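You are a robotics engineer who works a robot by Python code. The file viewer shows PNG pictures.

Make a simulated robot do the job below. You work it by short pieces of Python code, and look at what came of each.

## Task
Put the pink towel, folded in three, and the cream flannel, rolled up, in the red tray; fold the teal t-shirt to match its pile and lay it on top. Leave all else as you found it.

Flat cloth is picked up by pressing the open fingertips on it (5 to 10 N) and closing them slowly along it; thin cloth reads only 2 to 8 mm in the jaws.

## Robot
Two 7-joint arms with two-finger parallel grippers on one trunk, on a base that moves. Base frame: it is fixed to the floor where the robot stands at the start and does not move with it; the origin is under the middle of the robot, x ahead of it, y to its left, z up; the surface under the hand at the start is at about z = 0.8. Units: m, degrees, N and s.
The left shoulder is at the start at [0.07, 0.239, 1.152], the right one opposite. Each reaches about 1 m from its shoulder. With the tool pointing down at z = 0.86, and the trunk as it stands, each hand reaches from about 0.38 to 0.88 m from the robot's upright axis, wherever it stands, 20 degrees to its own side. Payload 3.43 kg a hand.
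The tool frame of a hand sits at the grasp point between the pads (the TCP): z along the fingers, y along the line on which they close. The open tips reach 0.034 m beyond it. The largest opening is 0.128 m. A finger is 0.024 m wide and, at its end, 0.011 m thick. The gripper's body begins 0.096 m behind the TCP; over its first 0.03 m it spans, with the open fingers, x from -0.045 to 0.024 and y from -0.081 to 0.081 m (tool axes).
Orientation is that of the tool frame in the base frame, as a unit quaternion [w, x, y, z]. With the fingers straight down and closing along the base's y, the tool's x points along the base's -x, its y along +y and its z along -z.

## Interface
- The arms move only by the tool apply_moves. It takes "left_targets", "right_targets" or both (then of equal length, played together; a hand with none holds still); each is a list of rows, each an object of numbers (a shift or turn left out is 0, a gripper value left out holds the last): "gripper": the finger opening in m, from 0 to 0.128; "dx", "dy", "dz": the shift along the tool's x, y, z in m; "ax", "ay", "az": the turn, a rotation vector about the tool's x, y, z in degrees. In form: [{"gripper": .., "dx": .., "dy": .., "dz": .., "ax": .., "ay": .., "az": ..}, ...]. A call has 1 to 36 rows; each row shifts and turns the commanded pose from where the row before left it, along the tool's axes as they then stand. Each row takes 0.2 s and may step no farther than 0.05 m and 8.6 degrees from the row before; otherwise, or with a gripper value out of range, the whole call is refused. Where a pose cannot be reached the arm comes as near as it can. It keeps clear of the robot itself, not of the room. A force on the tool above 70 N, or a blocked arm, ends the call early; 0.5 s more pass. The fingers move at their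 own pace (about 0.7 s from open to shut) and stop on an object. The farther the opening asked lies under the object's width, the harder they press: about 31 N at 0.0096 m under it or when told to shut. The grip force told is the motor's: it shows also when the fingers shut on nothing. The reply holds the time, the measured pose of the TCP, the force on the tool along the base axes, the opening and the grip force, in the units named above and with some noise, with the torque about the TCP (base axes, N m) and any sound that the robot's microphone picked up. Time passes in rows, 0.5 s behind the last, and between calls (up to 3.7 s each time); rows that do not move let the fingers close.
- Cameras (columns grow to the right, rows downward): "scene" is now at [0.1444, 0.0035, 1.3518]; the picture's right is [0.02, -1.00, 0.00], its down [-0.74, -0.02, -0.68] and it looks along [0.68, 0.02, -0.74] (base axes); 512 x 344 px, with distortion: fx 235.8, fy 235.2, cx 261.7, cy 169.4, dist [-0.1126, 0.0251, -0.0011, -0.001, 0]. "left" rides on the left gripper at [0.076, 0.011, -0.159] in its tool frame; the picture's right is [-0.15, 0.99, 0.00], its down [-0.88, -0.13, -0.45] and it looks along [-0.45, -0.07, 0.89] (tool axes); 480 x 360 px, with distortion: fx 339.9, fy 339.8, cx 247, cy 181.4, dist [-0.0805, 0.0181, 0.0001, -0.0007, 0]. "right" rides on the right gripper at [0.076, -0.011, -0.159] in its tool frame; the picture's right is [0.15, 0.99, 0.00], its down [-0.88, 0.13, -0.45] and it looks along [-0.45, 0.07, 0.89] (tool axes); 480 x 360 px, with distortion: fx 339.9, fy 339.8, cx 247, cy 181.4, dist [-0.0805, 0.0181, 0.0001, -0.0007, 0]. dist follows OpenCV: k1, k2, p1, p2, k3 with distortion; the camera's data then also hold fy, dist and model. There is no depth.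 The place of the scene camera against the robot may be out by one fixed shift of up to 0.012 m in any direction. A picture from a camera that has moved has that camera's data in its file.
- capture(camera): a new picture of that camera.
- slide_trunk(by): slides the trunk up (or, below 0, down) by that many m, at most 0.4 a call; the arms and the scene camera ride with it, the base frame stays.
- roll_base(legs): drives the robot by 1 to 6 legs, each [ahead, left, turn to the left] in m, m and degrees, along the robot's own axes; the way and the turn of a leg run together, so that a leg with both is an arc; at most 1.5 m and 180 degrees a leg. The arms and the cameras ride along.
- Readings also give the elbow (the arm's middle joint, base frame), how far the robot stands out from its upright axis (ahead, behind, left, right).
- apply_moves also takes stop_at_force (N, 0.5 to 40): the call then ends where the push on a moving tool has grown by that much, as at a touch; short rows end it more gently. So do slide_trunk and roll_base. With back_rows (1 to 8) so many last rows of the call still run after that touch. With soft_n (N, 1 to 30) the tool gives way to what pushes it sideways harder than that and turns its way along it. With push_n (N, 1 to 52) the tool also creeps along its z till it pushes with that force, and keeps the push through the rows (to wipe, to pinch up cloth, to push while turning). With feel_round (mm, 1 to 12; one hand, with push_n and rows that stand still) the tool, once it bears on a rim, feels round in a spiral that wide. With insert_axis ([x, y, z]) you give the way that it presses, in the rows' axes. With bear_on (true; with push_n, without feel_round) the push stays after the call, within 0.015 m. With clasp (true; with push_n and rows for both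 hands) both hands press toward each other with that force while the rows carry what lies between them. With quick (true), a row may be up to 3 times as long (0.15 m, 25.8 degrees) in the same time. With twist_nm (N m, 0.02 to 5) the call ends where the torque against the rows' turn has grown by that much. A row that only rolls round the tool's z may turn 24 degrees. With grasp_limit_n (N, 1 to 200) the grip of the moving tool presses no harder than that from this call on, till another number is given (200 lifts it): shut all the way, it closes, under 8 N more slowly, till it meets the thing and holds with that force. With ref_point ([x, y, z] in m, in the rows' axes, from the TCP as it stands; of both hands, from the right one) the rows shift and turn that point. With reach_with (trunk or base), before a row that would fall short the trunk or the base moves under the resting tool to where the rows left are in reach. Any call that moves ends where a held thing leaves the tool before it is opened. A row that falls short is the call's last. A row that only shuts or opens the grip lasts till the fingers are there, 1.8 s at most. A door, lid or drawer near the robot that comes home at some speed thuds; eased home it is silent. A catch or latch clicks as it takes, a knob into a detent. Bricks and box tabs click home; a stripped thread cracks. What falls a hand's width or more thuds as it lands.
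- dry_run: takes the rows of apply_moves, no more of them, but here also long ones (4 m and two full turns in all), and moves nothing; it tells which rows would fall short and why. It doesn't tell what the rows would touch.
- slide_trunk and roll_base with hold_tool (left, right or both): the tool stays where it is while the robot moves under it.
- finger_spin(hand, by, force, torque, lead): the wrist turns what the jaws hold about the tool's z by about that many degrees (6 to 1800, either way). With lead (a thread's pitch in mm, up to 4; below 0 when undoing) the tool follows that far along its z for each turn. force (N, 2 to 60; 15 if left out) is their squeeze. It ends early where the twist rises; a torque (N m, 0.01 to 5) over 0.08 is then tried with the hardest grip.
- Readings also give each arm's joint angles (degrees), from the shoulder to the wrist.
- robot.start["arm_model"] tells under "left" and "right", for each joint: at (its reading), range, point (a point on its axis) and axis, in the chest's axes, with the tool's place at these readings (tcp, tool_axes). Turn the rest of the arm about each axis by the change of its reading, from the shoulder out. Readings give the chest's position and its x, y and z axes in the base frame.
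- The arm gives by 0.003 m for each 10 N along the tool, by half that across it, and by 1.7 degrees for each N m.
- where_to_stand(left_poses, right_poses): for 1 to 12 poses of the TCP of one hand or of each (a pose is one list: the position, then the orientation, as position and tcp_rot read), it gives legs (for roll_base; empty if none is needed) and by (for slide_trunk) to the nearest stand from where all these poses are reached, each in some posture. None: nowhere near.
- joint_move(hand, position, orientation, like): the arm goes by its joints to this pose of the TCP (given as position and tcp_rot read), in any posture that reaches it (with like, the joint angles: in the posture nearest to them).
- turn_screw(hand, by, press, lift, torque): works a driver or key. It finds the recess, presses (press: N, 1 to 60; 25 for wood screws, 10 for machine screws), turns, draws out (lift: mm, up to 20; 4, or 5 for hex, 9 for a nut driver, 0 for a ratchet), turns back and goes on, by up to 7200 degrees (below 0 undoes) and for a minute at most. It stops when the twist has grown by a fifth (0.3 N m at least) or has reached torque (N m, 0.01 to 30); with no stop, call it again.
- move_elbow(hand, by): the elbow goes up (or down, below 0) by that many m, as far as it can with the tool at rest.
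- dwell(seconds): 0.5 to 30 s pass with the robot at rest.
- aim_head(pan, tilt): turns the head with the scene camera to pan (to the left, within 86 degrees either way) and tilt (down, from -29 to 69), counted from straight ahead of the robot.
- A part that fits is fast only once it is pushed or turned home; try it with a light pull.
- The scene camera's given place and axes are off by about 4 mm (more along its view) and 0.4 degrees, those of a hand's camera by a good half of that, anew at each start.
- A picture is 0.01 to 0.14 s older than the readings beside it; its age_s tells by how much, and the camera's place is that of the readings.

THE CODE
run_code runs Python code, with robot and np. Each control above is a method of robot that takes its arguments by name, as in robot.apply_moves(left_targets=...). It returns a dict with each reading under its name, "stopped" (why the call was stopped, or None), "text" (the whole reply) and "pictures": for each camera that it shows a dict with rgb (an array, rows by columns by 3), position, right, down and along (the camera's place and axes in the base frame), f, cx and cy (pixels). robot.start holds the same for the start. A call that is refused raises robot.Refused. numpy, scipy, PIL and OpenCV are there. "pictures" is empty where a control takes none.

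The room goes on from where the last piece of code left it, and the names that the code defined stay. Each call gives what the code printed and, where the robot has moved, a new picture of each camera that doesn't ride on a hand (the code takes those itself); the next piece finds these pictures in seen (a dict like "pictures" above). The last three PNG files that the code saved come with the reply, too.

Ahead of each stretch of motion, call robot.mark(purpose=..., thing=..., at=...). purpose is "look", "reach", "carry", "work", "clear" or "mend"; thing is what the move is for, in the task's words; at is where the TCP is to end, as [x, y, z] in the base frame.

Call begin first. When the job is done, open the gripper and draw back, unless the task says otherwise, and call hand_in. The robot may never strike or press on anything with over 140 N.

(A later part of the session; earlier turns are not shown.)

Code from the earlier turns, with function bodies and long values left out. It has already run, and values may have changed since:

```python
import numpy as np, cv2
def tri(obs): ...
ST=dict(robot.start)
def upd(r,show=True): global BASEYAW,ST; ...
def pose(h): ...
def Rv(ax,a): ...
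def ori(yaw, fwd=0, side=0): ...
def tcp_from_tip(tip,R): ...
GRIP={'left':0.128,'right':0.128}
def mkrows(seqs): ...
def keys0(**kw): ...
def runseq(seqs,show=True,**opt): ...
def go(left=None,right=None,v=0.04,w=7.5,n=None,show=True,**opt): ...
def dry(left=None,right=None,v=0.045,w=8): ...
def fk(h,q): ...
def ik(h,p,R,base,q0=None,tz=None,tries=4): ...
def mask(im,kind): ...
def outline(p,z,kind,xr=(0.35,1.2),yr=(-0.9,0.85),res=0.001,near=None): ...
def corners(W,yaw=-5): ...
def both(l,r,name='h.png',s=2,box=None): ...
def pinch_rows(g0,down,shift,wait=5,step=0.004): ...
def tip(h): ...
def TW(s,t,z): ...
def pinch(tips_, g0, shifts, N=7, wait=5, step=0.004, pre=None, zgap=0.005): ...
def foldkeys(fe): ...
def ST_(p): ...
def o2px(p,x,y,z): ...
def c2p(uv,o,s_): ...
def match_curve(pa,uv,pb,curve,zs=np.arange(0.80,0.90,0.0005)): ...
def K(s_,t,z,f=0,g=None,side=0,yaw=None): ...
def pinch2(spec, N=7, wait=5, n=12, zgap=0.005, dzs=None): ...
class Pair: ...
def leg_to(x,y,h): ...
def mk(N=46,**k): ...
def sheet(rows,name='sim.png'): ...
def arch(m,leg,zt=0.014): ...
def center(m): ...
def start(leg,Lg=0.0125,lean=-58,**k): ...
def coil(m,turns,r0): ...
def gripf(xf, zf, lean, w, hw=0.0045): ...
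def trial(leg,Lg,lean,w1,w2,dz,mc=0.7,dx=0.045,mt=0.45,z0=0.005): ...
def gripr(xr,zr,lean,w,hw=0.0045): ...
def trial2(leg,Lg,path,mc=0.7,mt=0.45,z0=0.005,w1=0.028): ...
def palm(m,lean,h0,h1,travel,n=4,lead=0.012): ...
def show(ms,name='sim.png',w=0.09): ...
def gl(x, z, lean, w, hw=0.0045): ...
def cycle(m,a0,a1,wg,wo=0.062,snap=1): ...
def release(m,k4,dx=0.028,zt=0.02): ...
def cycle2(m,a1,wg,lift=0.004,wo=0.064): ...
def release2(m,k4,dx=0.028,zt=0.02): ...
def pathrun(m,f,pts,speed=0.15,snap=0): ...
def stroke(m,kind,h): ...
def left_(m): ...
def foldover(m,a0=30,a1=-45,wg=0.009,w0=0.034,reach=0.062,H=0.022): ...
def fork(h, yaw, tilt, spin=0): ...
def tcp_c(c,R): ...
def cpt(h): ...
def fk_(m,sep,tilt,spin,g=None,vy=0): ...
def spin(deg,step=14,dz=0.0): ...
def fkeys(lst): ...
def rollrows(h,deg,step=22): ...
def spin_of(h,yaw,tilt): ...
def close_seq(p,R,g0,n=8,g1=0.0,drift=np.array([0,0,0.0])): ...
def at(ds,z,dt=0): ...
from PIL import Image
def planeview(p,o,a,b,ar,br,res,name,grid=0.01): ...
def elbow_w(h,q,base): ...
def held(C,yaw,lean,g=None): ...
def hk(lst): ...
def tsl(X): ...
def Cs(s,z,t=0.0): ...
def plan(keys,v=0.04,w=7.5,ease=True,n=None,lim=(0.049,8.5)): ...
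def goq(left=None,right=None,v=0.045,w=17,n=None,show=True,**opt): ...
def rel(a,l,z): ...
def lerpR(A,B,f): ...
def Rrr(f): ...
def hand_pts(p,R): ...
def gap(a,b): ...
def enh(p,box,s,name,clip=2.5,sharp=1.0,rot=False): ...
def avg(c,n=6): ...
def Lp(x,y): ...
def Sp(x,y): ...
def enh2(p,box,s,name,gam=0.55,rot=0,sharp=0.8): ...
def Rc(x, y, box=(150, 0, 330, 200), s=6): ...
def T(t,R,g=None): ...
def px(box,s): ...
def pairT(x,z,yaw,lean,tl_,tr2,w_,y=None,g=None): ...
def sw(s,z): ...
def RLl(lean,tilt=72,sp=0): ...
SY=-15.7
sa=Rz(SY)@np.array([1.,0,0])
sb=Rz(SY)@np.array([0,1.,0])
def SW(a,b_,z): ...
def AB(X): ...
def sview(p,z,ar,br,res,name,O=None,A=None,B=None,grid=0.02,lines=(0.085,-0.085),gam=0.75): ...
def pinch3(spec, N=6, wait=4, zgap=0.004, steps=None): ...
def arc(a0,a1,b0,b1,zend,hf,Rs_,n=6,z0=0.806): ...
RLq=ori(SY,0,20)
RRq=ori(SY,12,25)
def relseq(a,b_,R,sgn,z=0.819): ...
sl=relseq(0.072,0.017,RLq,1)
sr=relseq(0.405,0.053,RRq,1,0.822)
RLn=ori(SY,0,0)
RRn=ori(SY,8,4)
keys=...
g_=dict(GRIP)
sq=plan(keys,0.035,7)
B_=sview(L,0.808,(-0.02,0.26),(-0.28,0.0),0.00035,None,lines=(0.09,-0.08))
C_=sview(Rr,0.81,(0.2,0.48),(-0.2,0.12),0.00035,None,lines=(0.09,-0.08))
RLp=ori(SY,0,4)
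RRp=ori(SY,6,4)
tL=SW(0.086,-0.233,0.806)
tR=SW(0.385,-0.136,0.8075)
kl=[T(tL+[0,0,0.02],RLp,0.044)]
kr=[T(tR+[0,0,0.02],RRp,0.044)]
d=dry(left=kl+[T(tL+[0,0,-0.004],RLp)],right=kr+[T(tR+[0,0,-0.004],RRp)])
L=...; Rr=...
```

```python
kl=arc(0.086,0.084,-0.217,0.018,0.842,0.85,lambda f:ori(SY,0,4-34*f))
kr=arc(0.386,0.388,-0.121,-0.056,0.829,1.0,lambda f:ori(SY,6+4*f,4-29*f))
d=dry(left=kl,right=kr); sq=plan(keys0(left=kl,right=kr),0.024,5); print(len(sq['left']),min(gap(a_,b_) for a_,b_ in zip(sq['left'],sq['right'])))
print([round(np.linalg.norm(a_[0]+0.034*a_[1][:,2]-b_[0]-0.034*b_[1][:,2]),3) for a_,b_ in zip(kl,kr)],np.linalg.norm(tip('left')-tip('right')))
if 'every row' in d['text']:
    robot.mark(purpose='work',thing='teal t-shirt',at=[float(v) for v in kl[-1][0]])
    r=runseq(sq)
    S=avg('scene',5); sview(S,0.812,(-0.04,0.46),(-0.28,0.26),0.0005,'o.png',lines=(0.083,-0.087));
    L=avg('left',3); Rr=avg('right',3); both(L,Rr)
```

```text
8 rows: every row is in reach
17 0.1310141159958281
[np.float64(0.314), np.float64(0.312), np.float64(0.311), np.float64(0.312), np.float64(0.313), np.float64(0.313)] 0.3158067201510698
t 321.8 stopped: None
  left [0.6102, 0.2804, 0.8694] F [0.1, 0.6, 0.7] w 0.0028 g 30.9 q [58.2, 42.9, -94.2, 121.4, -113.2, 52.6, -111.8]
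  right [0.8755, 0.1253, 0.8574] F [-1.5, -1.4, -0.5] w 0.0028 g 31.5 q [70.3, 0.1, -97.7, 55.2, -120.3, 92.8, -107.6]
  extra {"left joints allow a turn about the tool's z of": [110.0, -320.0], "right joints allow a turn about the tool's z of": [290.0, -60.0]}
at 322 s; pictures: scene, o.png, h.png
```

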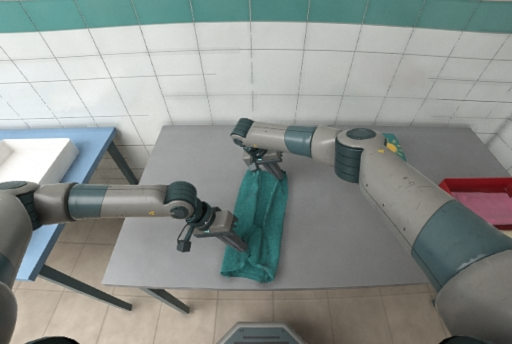

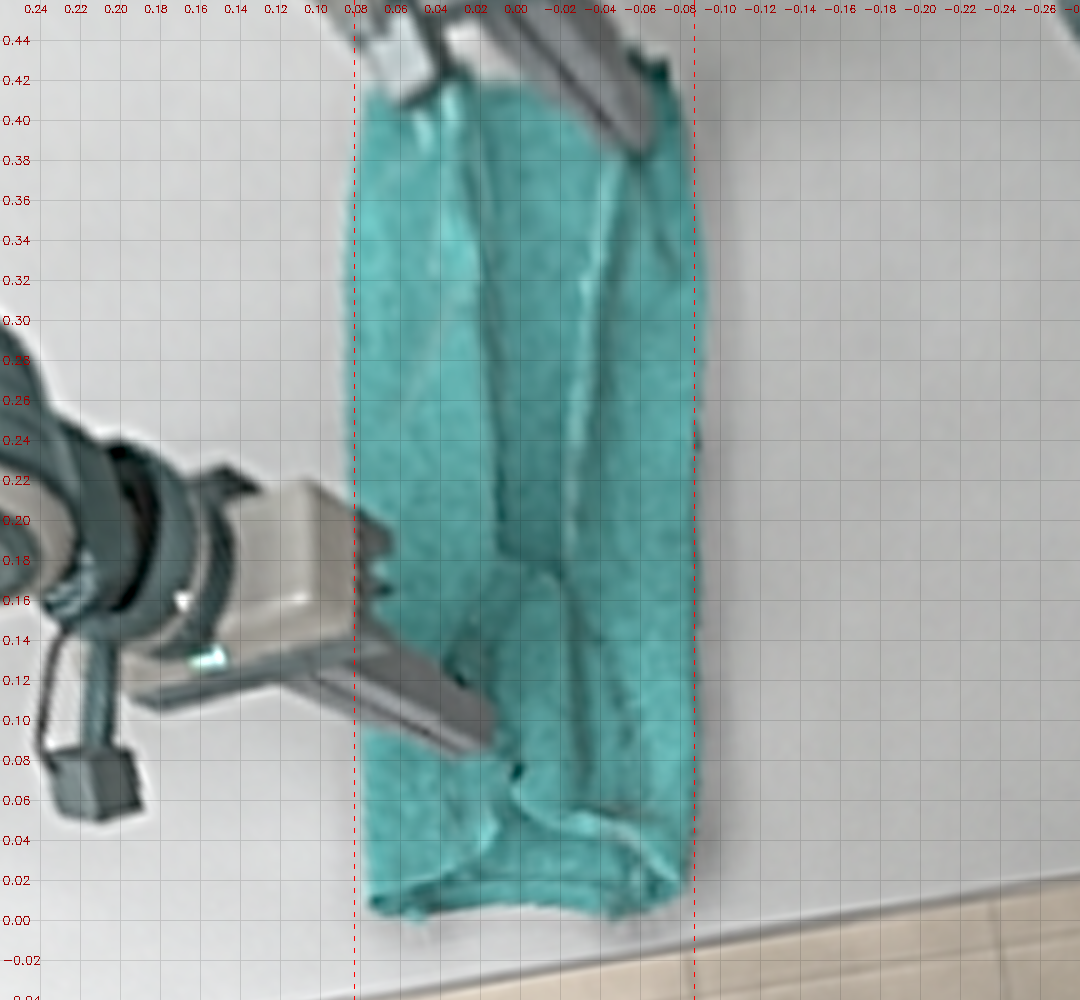

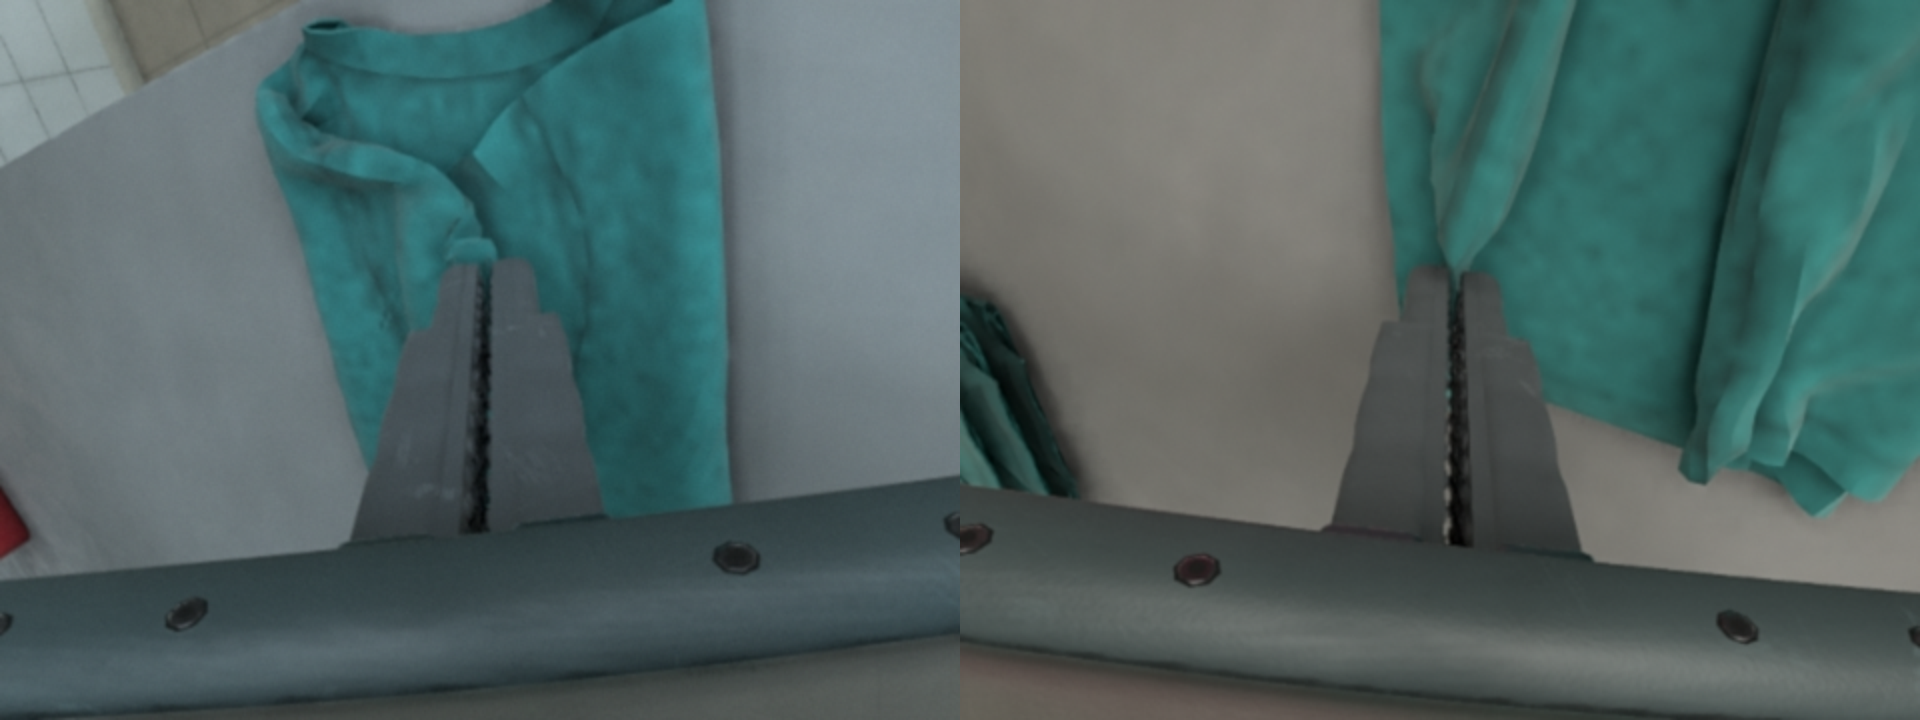

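```python
RLq=ori(SY,0,-30); RRq=ori(SY,10,-25)
sl=relseq(0.080,0.024,RLq,-1,0.829); sr=relseq(0.388,-0.044,RRq,-1,0.821)
sl[-2]=T(SW(0.078,0.062,0.842),RLq); sl[-1]=T(SW(0.074,0.07,0.858),RLq)
def FK_(h,tilt,lean): return Rv(sb,-lean)@fork(h,SY,tilt,0)
RLn=FK_('left',66,5); RRn=FK_('right',66,5)
keys={'left':[sl[-1][:2]+(0.024,),T(SW(0.06,0.09,0.885),lerpR(RLq,RLn,0.45),0.035),T(SW(0.035,0.075,0.885),lerpR(RLq,RLn,0.85),0.046),T(SW(0.02,0.052,0.875),RLn,0.052)],
      'right':[sr[-1][:2]+(0.024,),T(SW(0.33,-0.05,0.895),lerpR(RRq,RRn,0.4),0.035),T(SW(0.12,-0.10,0.895),lerpR(RRq,RRn,0.85),0.046),T(SW(0.025,-0.06,0.875),RRn,0.052)]}
g_=dict(GRIP); GRIP['left']=GRIP['right']=0.024
sq=plan(keys,0.04,12,lim=(0.14,25)); GRIP.update(g_)
sq['left']=sl+sq['left']; sq['right']=sr+sq['right']
print(len(sq['left']),[round(gap(a_,b_),3) for a_,b_ in zip(sq['left'],sq['right'])])
d=robot.dry_run(**mkrows(sq)); print(d['text'])
if 'every row' in d['text']:
    robot.mark(purpose='reach',thing='teal t-shirt',at=[float(v) for v in SW(0.02,0.05,0.84)])
    r=runseq(sq,quick=True)
    S=avg('scene',5); sview(S,0.812,(-0.04,0.46),(-0.2,0.2),0.0005,'o.png',lines=(0.083,-0.087));
    L=avg('left',4); Rr=avg('right',4); both(L,Rr)
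```

```text
21 [np.float64(0.136), np.float64(0.136), np.float64(0.136), np.float64(0.136), np.float64(0.136), np.float64(0.138), np.float64(0.142), np.float64(0.142), np.float64(0.144), np.float64(0.148), np.float64(0.15), np.float64(0.143), np.float64(0.135), np.float64(0.131), np.float64(0.133), np.float64(0.141), np.float64(0.143), np.float64(0.129), np.float64(0.101), np.float64(0.077), np.float64(0.068)]
every row is in reach
t 327.3 stopped: None
  left [0.553, 0.3262, 0.9063] F [-0.1, 0.8, 0.7] w 0.0518 g 0.0 q [47.7, 49.1, -83.1, 138.6, -126.6, 68.4, -13.9]
  right [0.5212, 0.1906, 0.9058] F [1.7, 1.0, 1.4] w 0.0522 g 0.2 q [33.4, 32.4, -73.7, 141.5, -144.7, 89.6, 9.2]
  extra {"left joints allow a turn about the tool's z of": [200.0, -220.0], "right joints allow a turn about the tool's z of": [210.0, -250.0]}
at 327 s; pictures: scene, o.png, h.png
```

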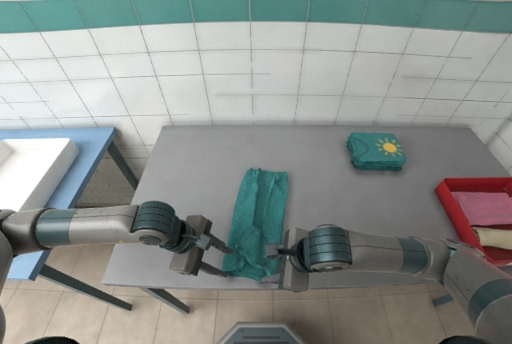

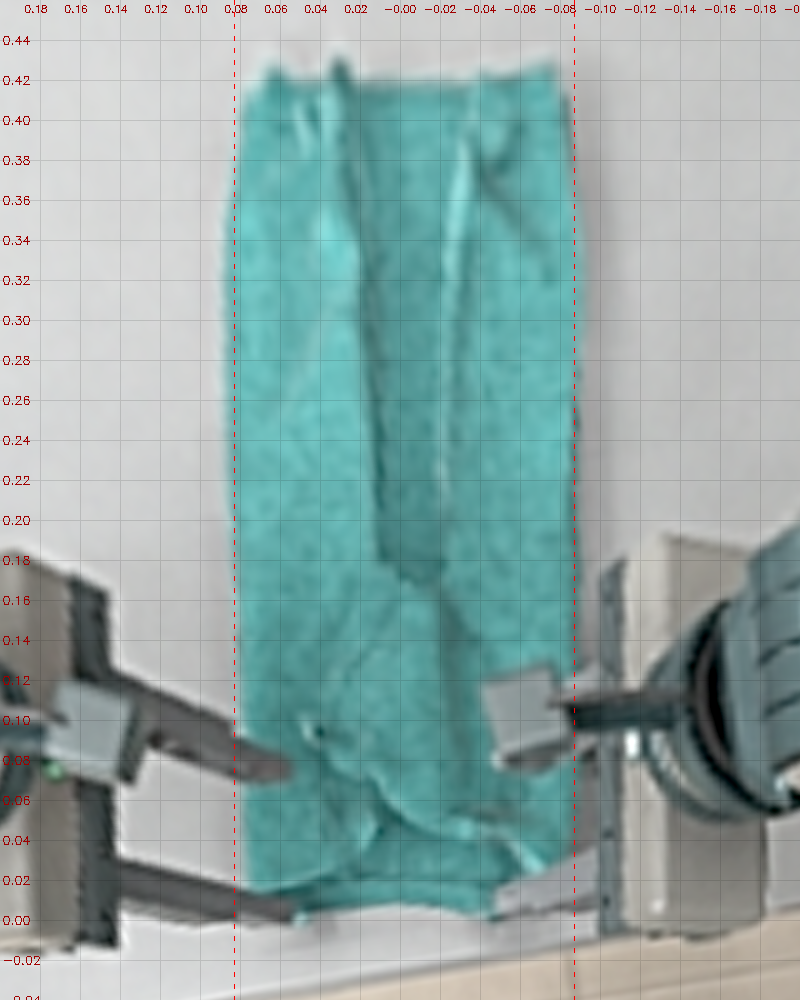

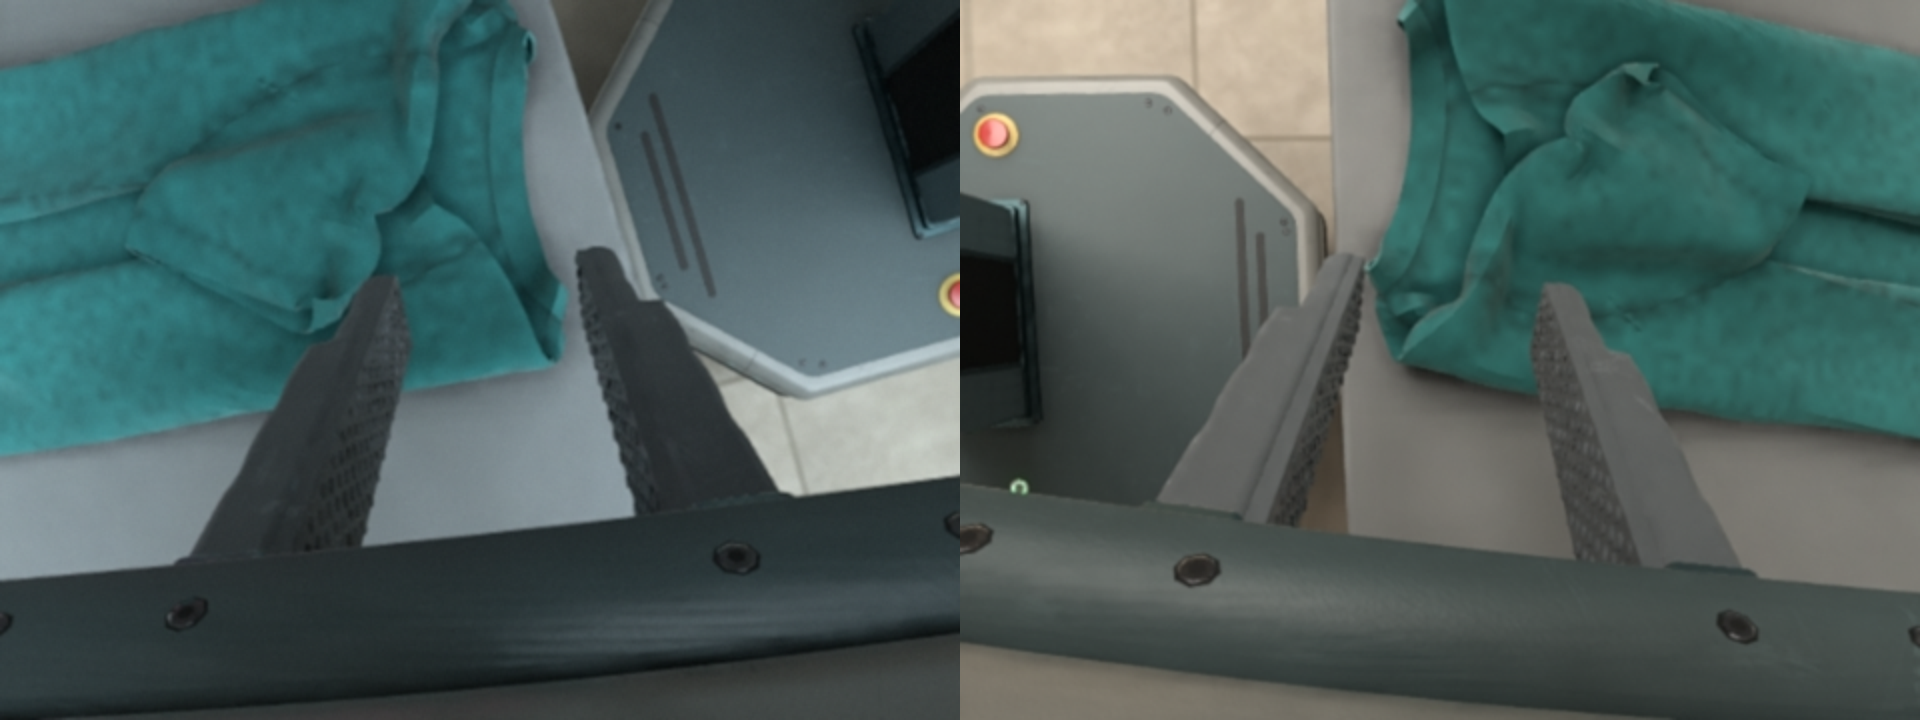

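```python
B_=sview(L,0.810,(-0.04,0.16),(-0.11,0.11),0.00027,None,lines=(0.083,-0.087),grid=0.01); C_=sview(Rr,0.81,(-0.04,0.16),(-0.11,0.11),0.00027,None,lines=(0.083,-0.087),grid=0.01)
Image.fromarray(np.hstack([B_,C_])).save('c.png')
for nm,a_,b_ in [('sleeve tip',(312,332),(1657,66)),('R collar',(532,42),(1368,266)),('L sleeve corner',(433,204),(1504,134)),('sleeve low',(130,245),(1808,178))]:
    X,e=tri([(L,a_[0]/2,a_[1]/2),(Rr,(b_[0]-960)/2,b_[1]/2)]); print(nm,AB(X),e)
```

```text
sleeve tip [0.106 0.051 0.812] [array([ 0.9, -0.2]), array([ 0.9, -0. ])]
R collar [-0.    -0.049  0.815] [array([ 1.3, -0.3]), array([1.3, 0.1])]
L sleeve corner [0.045 0.009 0.821] [array([ 1.9, -0.4]), array([2. , 0.1])]
sleeve low [0.164 0.008 0.842] [array([ 2. , -0.2]), array([ 2., -0.])]
at 327 s; pictures: c.png
```

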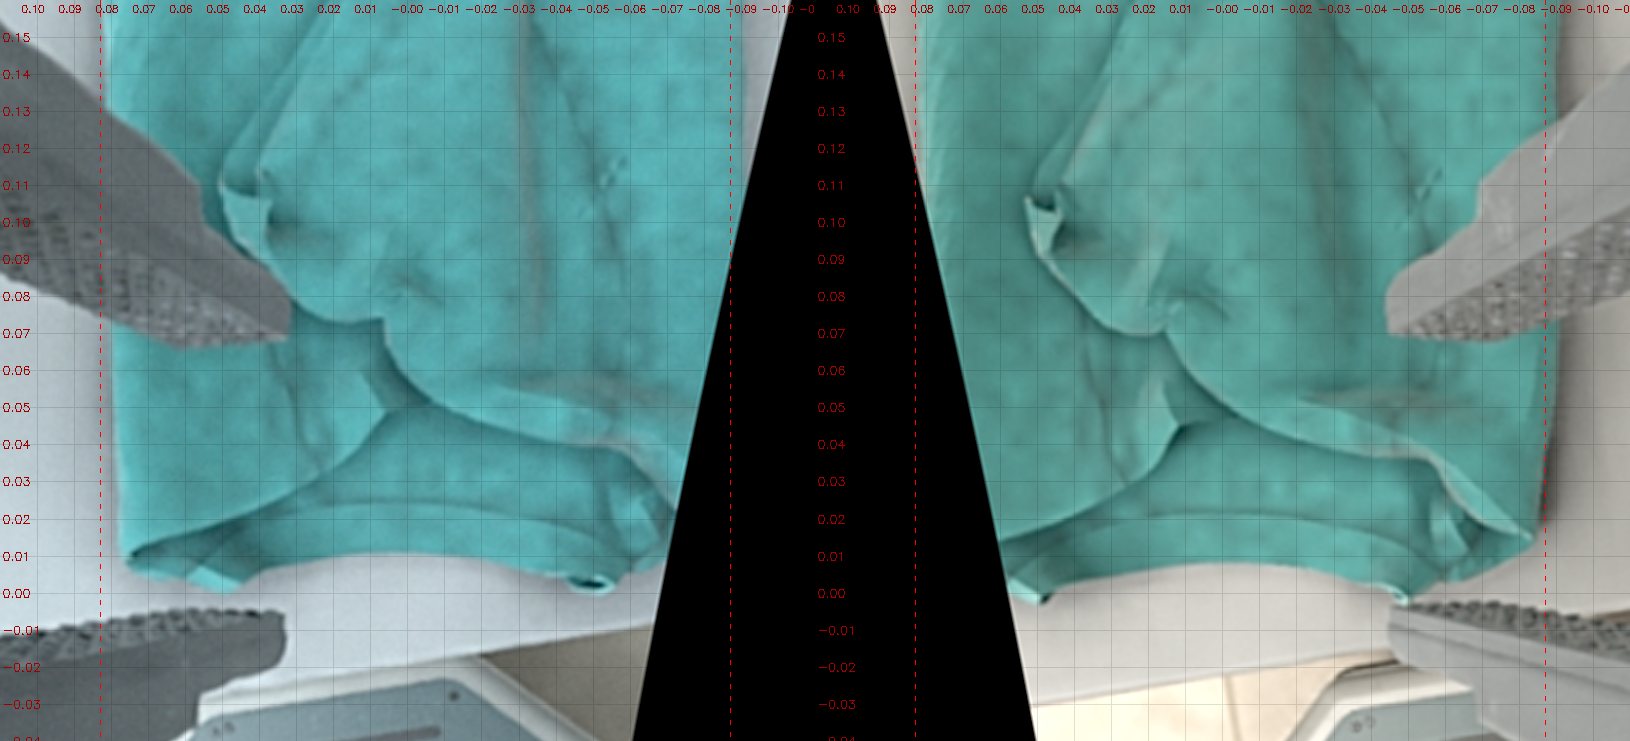

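```python
RLp=FK_('left',66,5); RRp=FK_('right',66,5)
tL=SW(0.0195,0.057,0.8115); tR=SW(0.022,-0.064,0.8115)
kl=[T(tL-0.025*RLp[:,2],RLp,0.046)]; kr=[T(tR-0.025*RRp[:,2],RRp,0.047)]
print(RLp[:,1]@sa,RRp[:,1]@sa,gap(T(tL,RLp),T(tR,RRp)))
d=dry(left=kl+[T(tL+[0,0,-0.004],RLp)],right=kr+[T(tR+[0,0,-0.004],RRp)])
if 'every row' in d['text']:
    robot.mark(purpose='reach',thing='teal t-shirt',at=[float(v) for v in tcp_from_tip(tL,RLp)])
    r=go(left=kl,right=kr,show=False)
    r=pinch3({'left':(tL,RLp,0.017*np.sign(RLp[:,1]@sa)),'right':(tR,RRp,0.017*np.sign(RRp[:,1]@sa))},N=6)
    print(AB(tip('left')),AB(tip('right')))
    L=avg('left',3); Rr=avg('right',3); both(L,Rr)
    S=avg('scene',5); sview(S,0.812,(-0.04,0.46),(-0.2,0.2),0.0005,'o.png',lines=(0.083,-0.087));
```

```text
-0.9961946980917457 0.9961946980917455 0.0766701010485657
2 rows: every row is in reach
t 332.2 stopped: None
  left [0.5706, 0.3295, 0.8474] F [-0.3, 0.5, 1.0] w 0.0018 g 31.3 q [43.7, 48.5, -84.4, 129.4, -128.3, 62.0, -21.2]
  right [0.5343, 0.1868, 0.8389] F [0.0, 1.7, 7.4] w 0.0046 g 30.8 q [29.3, 34.6, -75.4, 132.0, -148.4, 78.3, 2.5]
  extra {'left_mean force': [-0.45, 0.51, 0.89], 'right_mean force': [0.14, 1.68, 6.54], "left joints allow a turn about the tool's z of": [200.0, -240.0], "right joints allow a turn about the tool's z of": [220.0, -230.0]}
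[0.036 0.059 0.817] [ 0.039 -0.06   0.808]
at 332 s; pictures: scene, h.png, o.png
```

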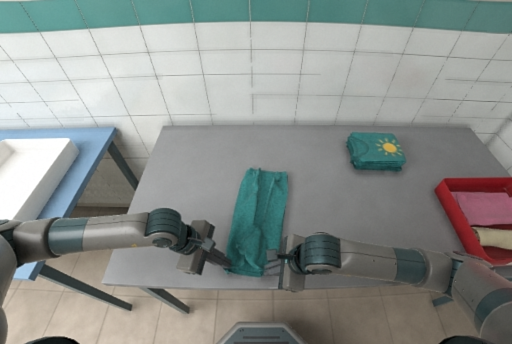

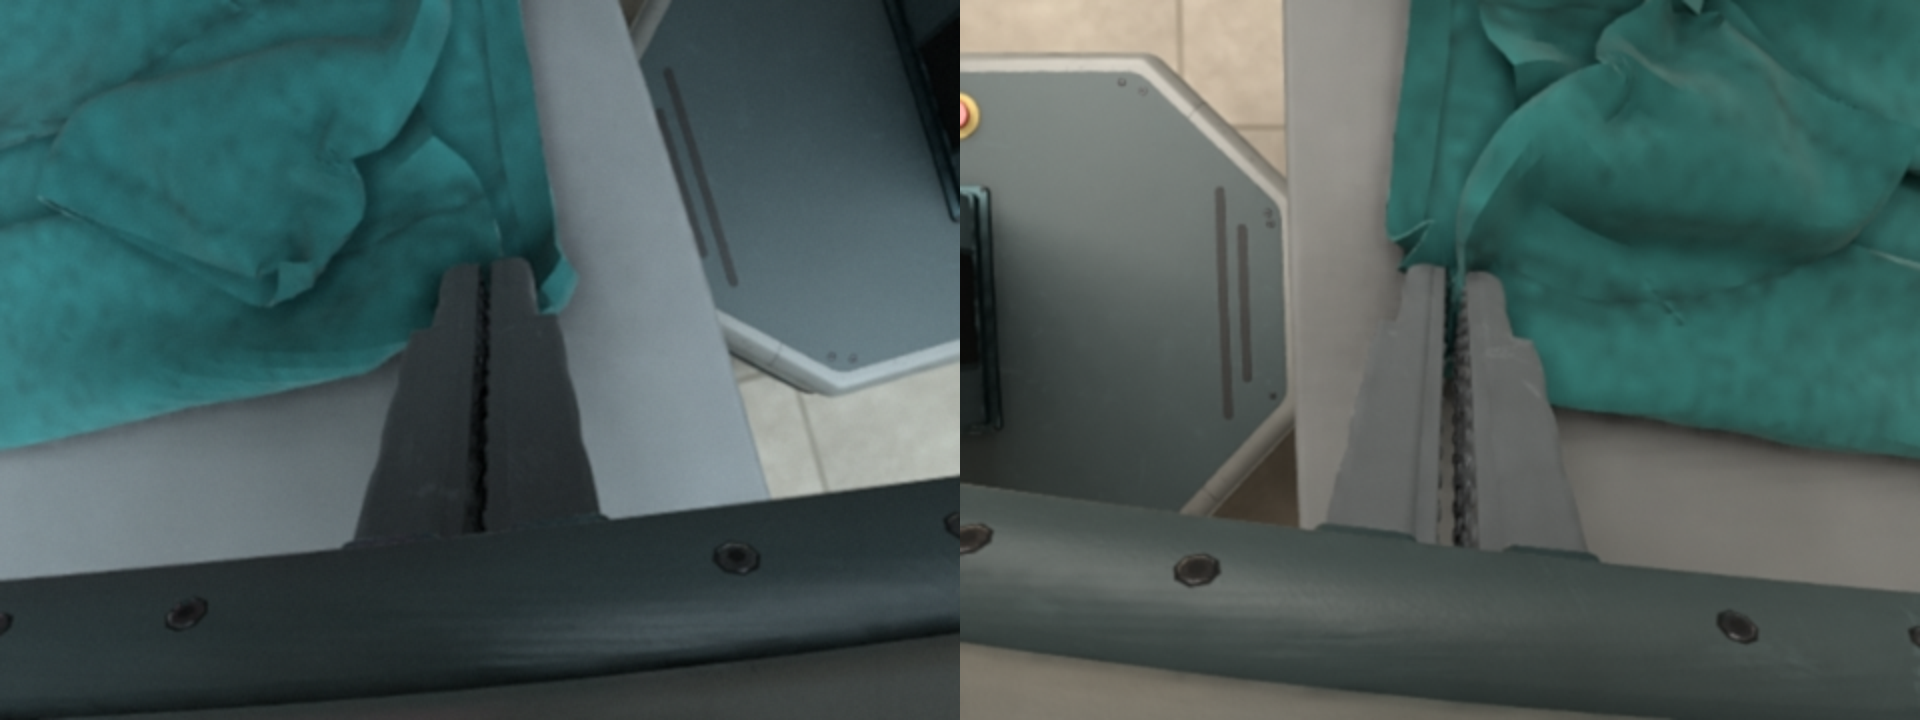

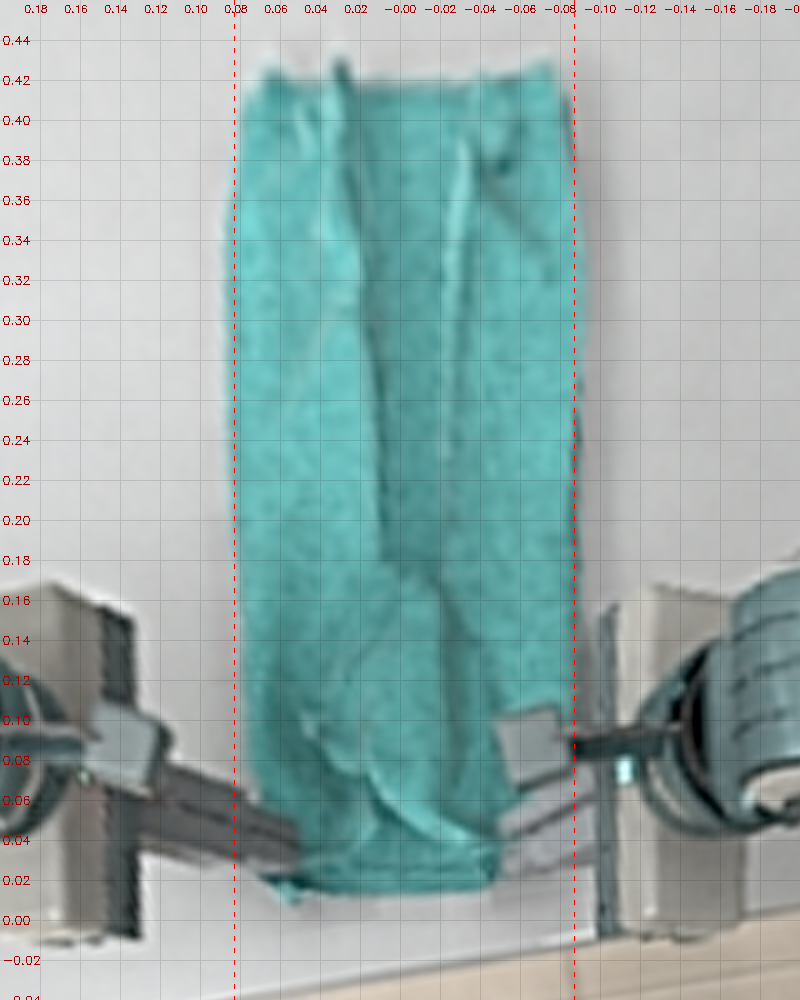

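```python
robot.mark(purpose='mend',thing='teal t-shirt',at=[float(v) for v in tcp_from_tip(tL,RLp)])
seq=[T(SW(0.0345,0.059,0.8185),RLp,0.010),T(SW(0.032,0.061,0.824),RLp,0.02),T(SW(0.026,0.062,0.830),RLp,0.034),T(SW(0.0225,0.062,0.831),RLp,0.046),T(SW(0.022,0.061,0.828),RLp)]
r=runseq({'left':seq})
L=avg('left',4); B_=sview(L,0.812,(-0.04,0.16),(-0.11,0.11),0.00027,'c.png',lines=(0.083,-0.087),grid=0.01)
```

```text
t 333.6 stopped: None
  left [0.5573, 0.334, 0.8583] F [-0.1, 0.7, 1.0] w 0.0458 g 0.1 q [43.0, 49.5, -84.1, 132.9, -130.2, 64.0, -18.5]
  right [0.5344, 0.1867, 0.8389] F [0.2, 1.7, 7.2] w 0.0046 g 30.7 q [29.3, 34.6, -75.4, 132.0, -148.3, 78.3, 2.5]
  extra {"left joints allow a turn about the tool's z of": [200.0, -240.0]}
at 334 s; pictures: scene, c.png
```

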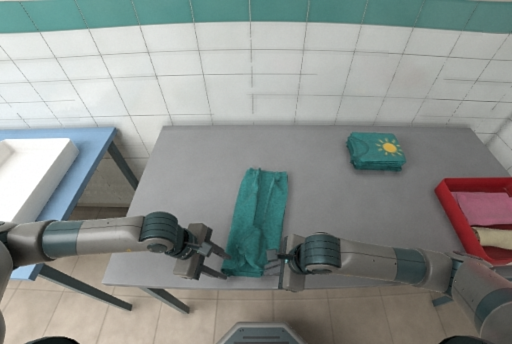

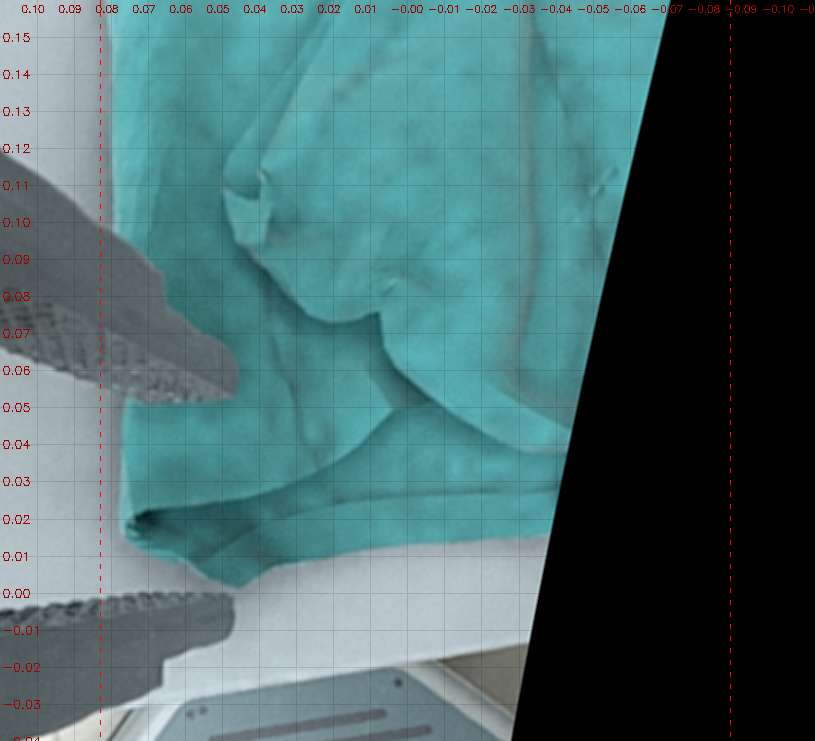

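```python
tg=SW(0.0235,0.058,0.8062); pg=tcp_from_tip(tg,RLp); p0,_=pose('left')
r=runseq({'left':[(p0+(pg-p0)*f,RLp,None) for f in (0.35,0.65,0.8,0.9,1.0)]},stop_at_force=7); print(AB(tip('left')))
p0,_=pose('left'); p0=p0+[0,0,-0.0013]
gs=[0.040,0.034,0.028,0.022,0.015,0.0075,0.0]
seq=[(p0+sa*0.016*(0.046-g)/0.046-np.array([0,0,0.0012])*(0.046-g)/0.046,RLp,g) for g in gs]; seq.append((seq[-1][0],RLp,None))
r=runseq({'left':seq}); print(AB(tip('left')))
L=avg('left',3); Rr=avg('right',3); both(L,Rr)
```

```text
t 335.2 stopped: None
  left [0.5586, 0.3317, 0.8385] F [0.3, 0.9, 3.4] w 0.0458 g 0.1 q [41.4, 48.6, -84.6, 130.3, -131.6, 62.3, -19.7]
  right [0.5344, 0.1867, 0.8389] F [0.1, 1.7, 7.5] w 0.0046 g 31.1 q [29.3, 34.6, -75.4, 132.0, -148.3, 78.3, 2.5]
  extra {"left joints allow a turn about the tool's z of": [200.0, -250.0]}
[0.024 0.058 0.808]
t 336.9 stopped: None
  left [0.5725, 0.3268, 0.8382] F [-2.6, 1.6, 11.3] w 0.0084 g 4.5 q [42.6, 47.9, -84.2, 128.0, -129.0, 61.3, -22.2]
  right [0.5343, 0.1867, 0.8389] F [0.7, 1.8, 7.3] w 0.0046 g 31.3 q [29.3, 34.6, -75.4, 131.9, -148.3, 78.3, 2.4]
  extra {"left joints allow a turn about the tool's z of": [200.0, -250.0]}
[0.038 0.057 0.807]
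at 337 s; pictures: scene, h.png
```

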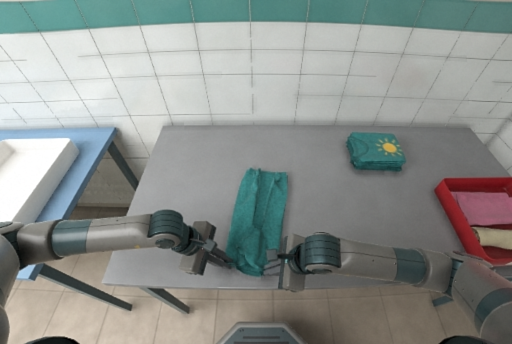

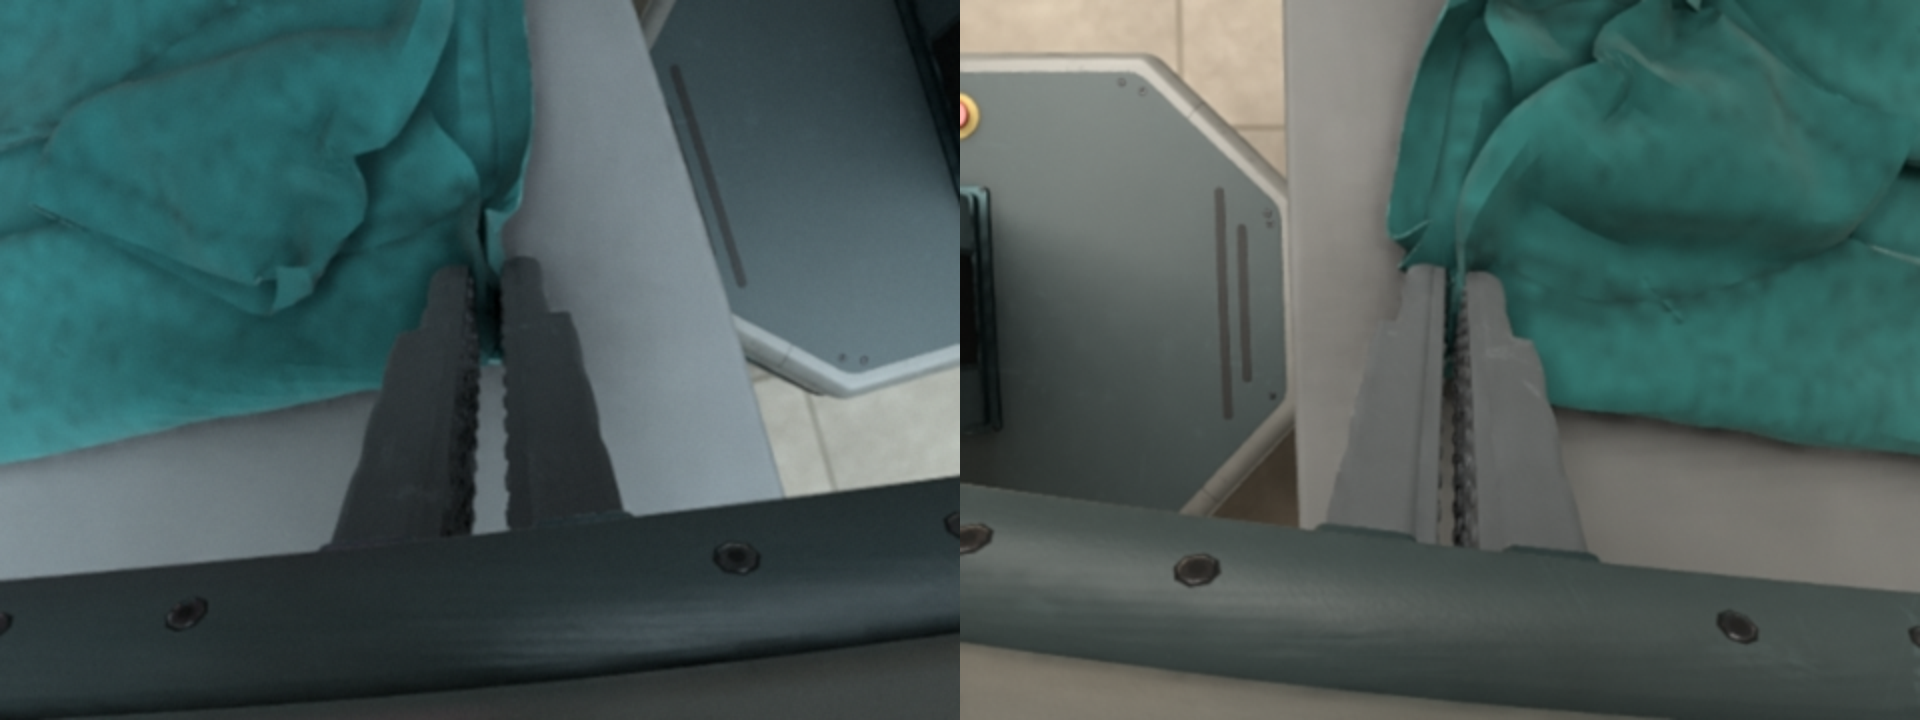

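```python
r=upd(robot.apply_moves(left_targets=[dict(gripper=0.0,dz=-0.0012),dict(gripper=0.0,dz=-0.0003)]))
```

```text
t 337.5 stopped: None
  left [0.5734, 0.3269, 0.8384] F [-2.1, 0.6, 8.5] w 0.0084 g 4.7 q [42.7, 48.0, -84.1, 127.9, -128.8, 61.2, -22.4]
  right [0.5343, 0.1867, 0.8389] F [0.3, 2.1, 7.0] w 0.0046 g 30.9 q [29.3, 34.6, -75.4, 131.9, -148.3, 78.3, 2.4]
  extra {"left joints allow a turn about the tool's z of": [200.0, -250.0]}
at 338 s; pictures: scene
```

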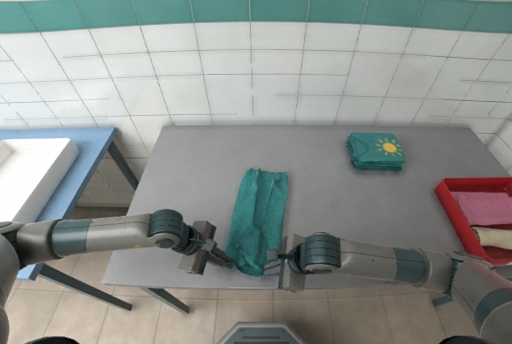

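```python
def arcA(h,a0,b0,a1,zend,hf,lean0,lean1,n=8,z0=0.808):
    ks=[]
    for i in range(1,n+1):
        f=i/n; th=np.pi*f; c=(a0+a1)/2; r_=(a1-a0)/2
        ks.append(T(SW(c-r_*np.cos(th),b0,z0+(zend-z0)*f+hf*r_*np.sin(th)),FK_(h,66,lean0+(lean1-lean0)*f)))
    return ks
for l1 in (-25,-20,-15,-10):
    kl=arcA('left',0.038,0.057,0.368,0.85,0.80,5,l1); kr=arcA('right',0.039,-0.060,0.368,0.85,0.80,5,l1)
    d=dry(left=kl+[T(SW(0.378,0.057,0.83),FK_('left',66,l1)),T(SW(0.43,0.057,0.84),FK_('left',66,l1+5))],right=kr+[T(SW(0.378,-0.06,0.83),FK_('right',66,l1)),T(SW(0.43,-0.06,0.84),FK_('right',66,l1+5))])
    if 'every row' in d['text']: break
print(l1)
if 'every row' in d['text']:
    robot.mark(purpose='work',thing='teal t-shirt',at=[float(v) for v in kl[-1][0]])
    r=go(left=kl,right=kr,v=0.028,w=5)
    L=avg('left',3); Rr=avg('right',3); both(L,Rr)
    S=avg('scene',5); sview(S,0.825,(0.1,0.5),(-0.2,0.2),0.0005,'o.png',lines=(0.083,-0.087));
```

```text
13 rows: left hand would fall short: row 11, 12, 13 (row 11: the arm is stretched; short by 0.019 m and 1.0 degrees; no clear posture reaches the last pose from here; it does with the base 0.1 m ahead and 0.0 to the left and the trunk moved by -0.15; with reach_with the robot looks for a place from which the rows are in reach)
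right hand would fall short: row 13 (row 13: the arm is stretched; short by 0.011 m and 1.0 degrees; the last pose is in reach with the trunk moved by -0.05 m; with reach_with the robot looks for a place from which the rows are in reach)
13 rows: left hand would fall short: row 12, 13 (row 12: the arm is stretched; short by 0.031 m and 0.0 degrees; no clear posture reaches the last pose from here; it does with the base 0.1 m ahead and 0.0 to the left and the trunk moved by -0.15; it does with the tool turned by [-4.0, -27.0, 12.0] degrees about the base axes; with reach_with the robot looks for a place from which the rows are in reach)
13 rows: left hand would fall short: row 13 (row 13: the arm is stretched; short by 0.047 m and 4.0 degrees; the last pose is in reach with the trunk moved by -0.1 m; with reach_with the robot looks for a place from which the rows are in reach)
13 rows: left hand would fall short: row 13 (row 13: the arm is stretched; short by 0.006 m and 0.0 degrees; the last pose is in reach with the trunk moved by -0.05 m; with reach_with the robot looks for a place from which the rows are in reach)
-10
at 338 s; pictures: scene
```

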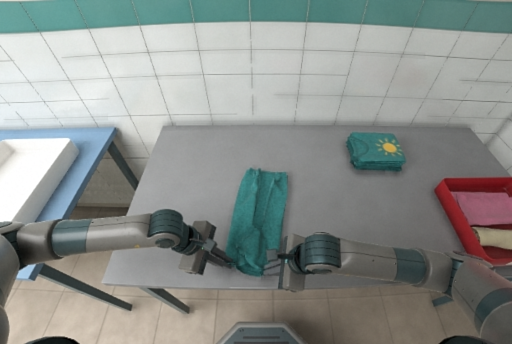

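```python
def P2(a,z,lean): return [T(SW(a,0.057,z),FK_('left',66,lean))],[T(SW(a,-0.060,z),FK_('right',66,lean))]
def PP(lst):
    kl=[];kr=[]
    for x in lst: a_,b_=P2(*x); kl+=a_; kr+=b_
    return dict(left=kl,right=kr)
ks=PP([(0.047,0.85,4),(0.075,0.90,1),(0.115,0.935,-2),(0.155,0.95,-5)])
d=dry(**ks)
if 'every row' in d['text']:
    robot.mark(purpose='work',thing='teal t-shirt',at=[float(v) for v in SW(0.378,0.057,0.86)])
    r=go(**ks,v=0.028,w=5)
    if not r['stopped']:
        bx,by,bh=ST['robot x, y, heading']
        r=upd(robot.roll_base(legs=[leg_to(bx+0.10*sa[0],by+0.10*sa[1],bh)]))
        print(ST['robot x, y, heading'],AB(tip('left')),AB(tip('right')))
        ks=PP([(0.31,0.925,-15),(0.35,0.885,-22),(0.370,0.85,-25)])
        k2=PP([(0.378,0.83,-25),(0.43,0.84,-20)])
        d=dry(left=ks['left']+k2['left'],right=ks['right']+k2['right'])
        if 'every row' in d['text']: r=go(**ks,v=0.025,w=5)
    L=avg('left',3); Rr=avg('right',3); both(L,Rr)
    S=avg('scene',5); sview(S,0.825,(0.1,0.5),(-0.2,0.2),0.0005,'o.png',lines=(0.083,-0.087));
```

```text
5 rows: every row is in reach
t 339.9 stopped: None
  left [0.6915, 0.2936, 0.9786] F [-0.5, 0.2, 0.2] w 0.004 g 28.6 q [63.0, 39.9, -75.4, 115.0, -94.8, 76.8, -27.9]
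  right [0.6513, 0.1537, 0.9789] F [1.8, 1.0, 1.2] w 0.0044 g 31.5 q [48.5, 33.5, -60.3, 124.0, -111.3, 87.4, -2.1]
  extra {"left joints allow a turn about the tool's z of": [140.0, -200.0], "right joints allow a turn about the tool's z of": [190.0, -180.0]}
t 342.0 stopped: None
  left [0.7852, 0.2674, 0.9787] F [0.0, 0.7, 0.2] w 0.004 g 28.5 q [63.0, 39.9, -75.4, 115.1, -94.9, 76.8, -27.8]
  right [0.745, 0.1276, 0.9794] F [2.4, 1.2, 1.4] w 0.0044 g 31.1 q [48.6, 33.5, -60.3, 124.1, -111.4, 87.4, -2.0]
[0.2871, 0.2279, -6.0] [0.254 0.058 0.948] [ 0.253 -0.06   0.948]
6 rows: every row is in reach
t 345.4 stopped: None
  left [0.9074, 0.2317, 0.8778] F [0.5, 0.1, -0.2] w 0.004 g 28.6 q [63.3, 18.0, -77.4, 59.4, -80.7, 88.6, -56.6]
  right [0.868, 0.0938, 0.8775] F [3.5, 0.1, 2.0] w 0.0044 g 31.3 q [50.9, 24.0, -59.5, 76.5, -93.3, 86.9, -33.6]
  extra {"left joints allow a turn about the tool's z of": [110.0, -230.0], "right joints allow a turn about the tool's z of": [210.0, -130.0]}
at 345 s; pictures: scene, h.png, o.png
```

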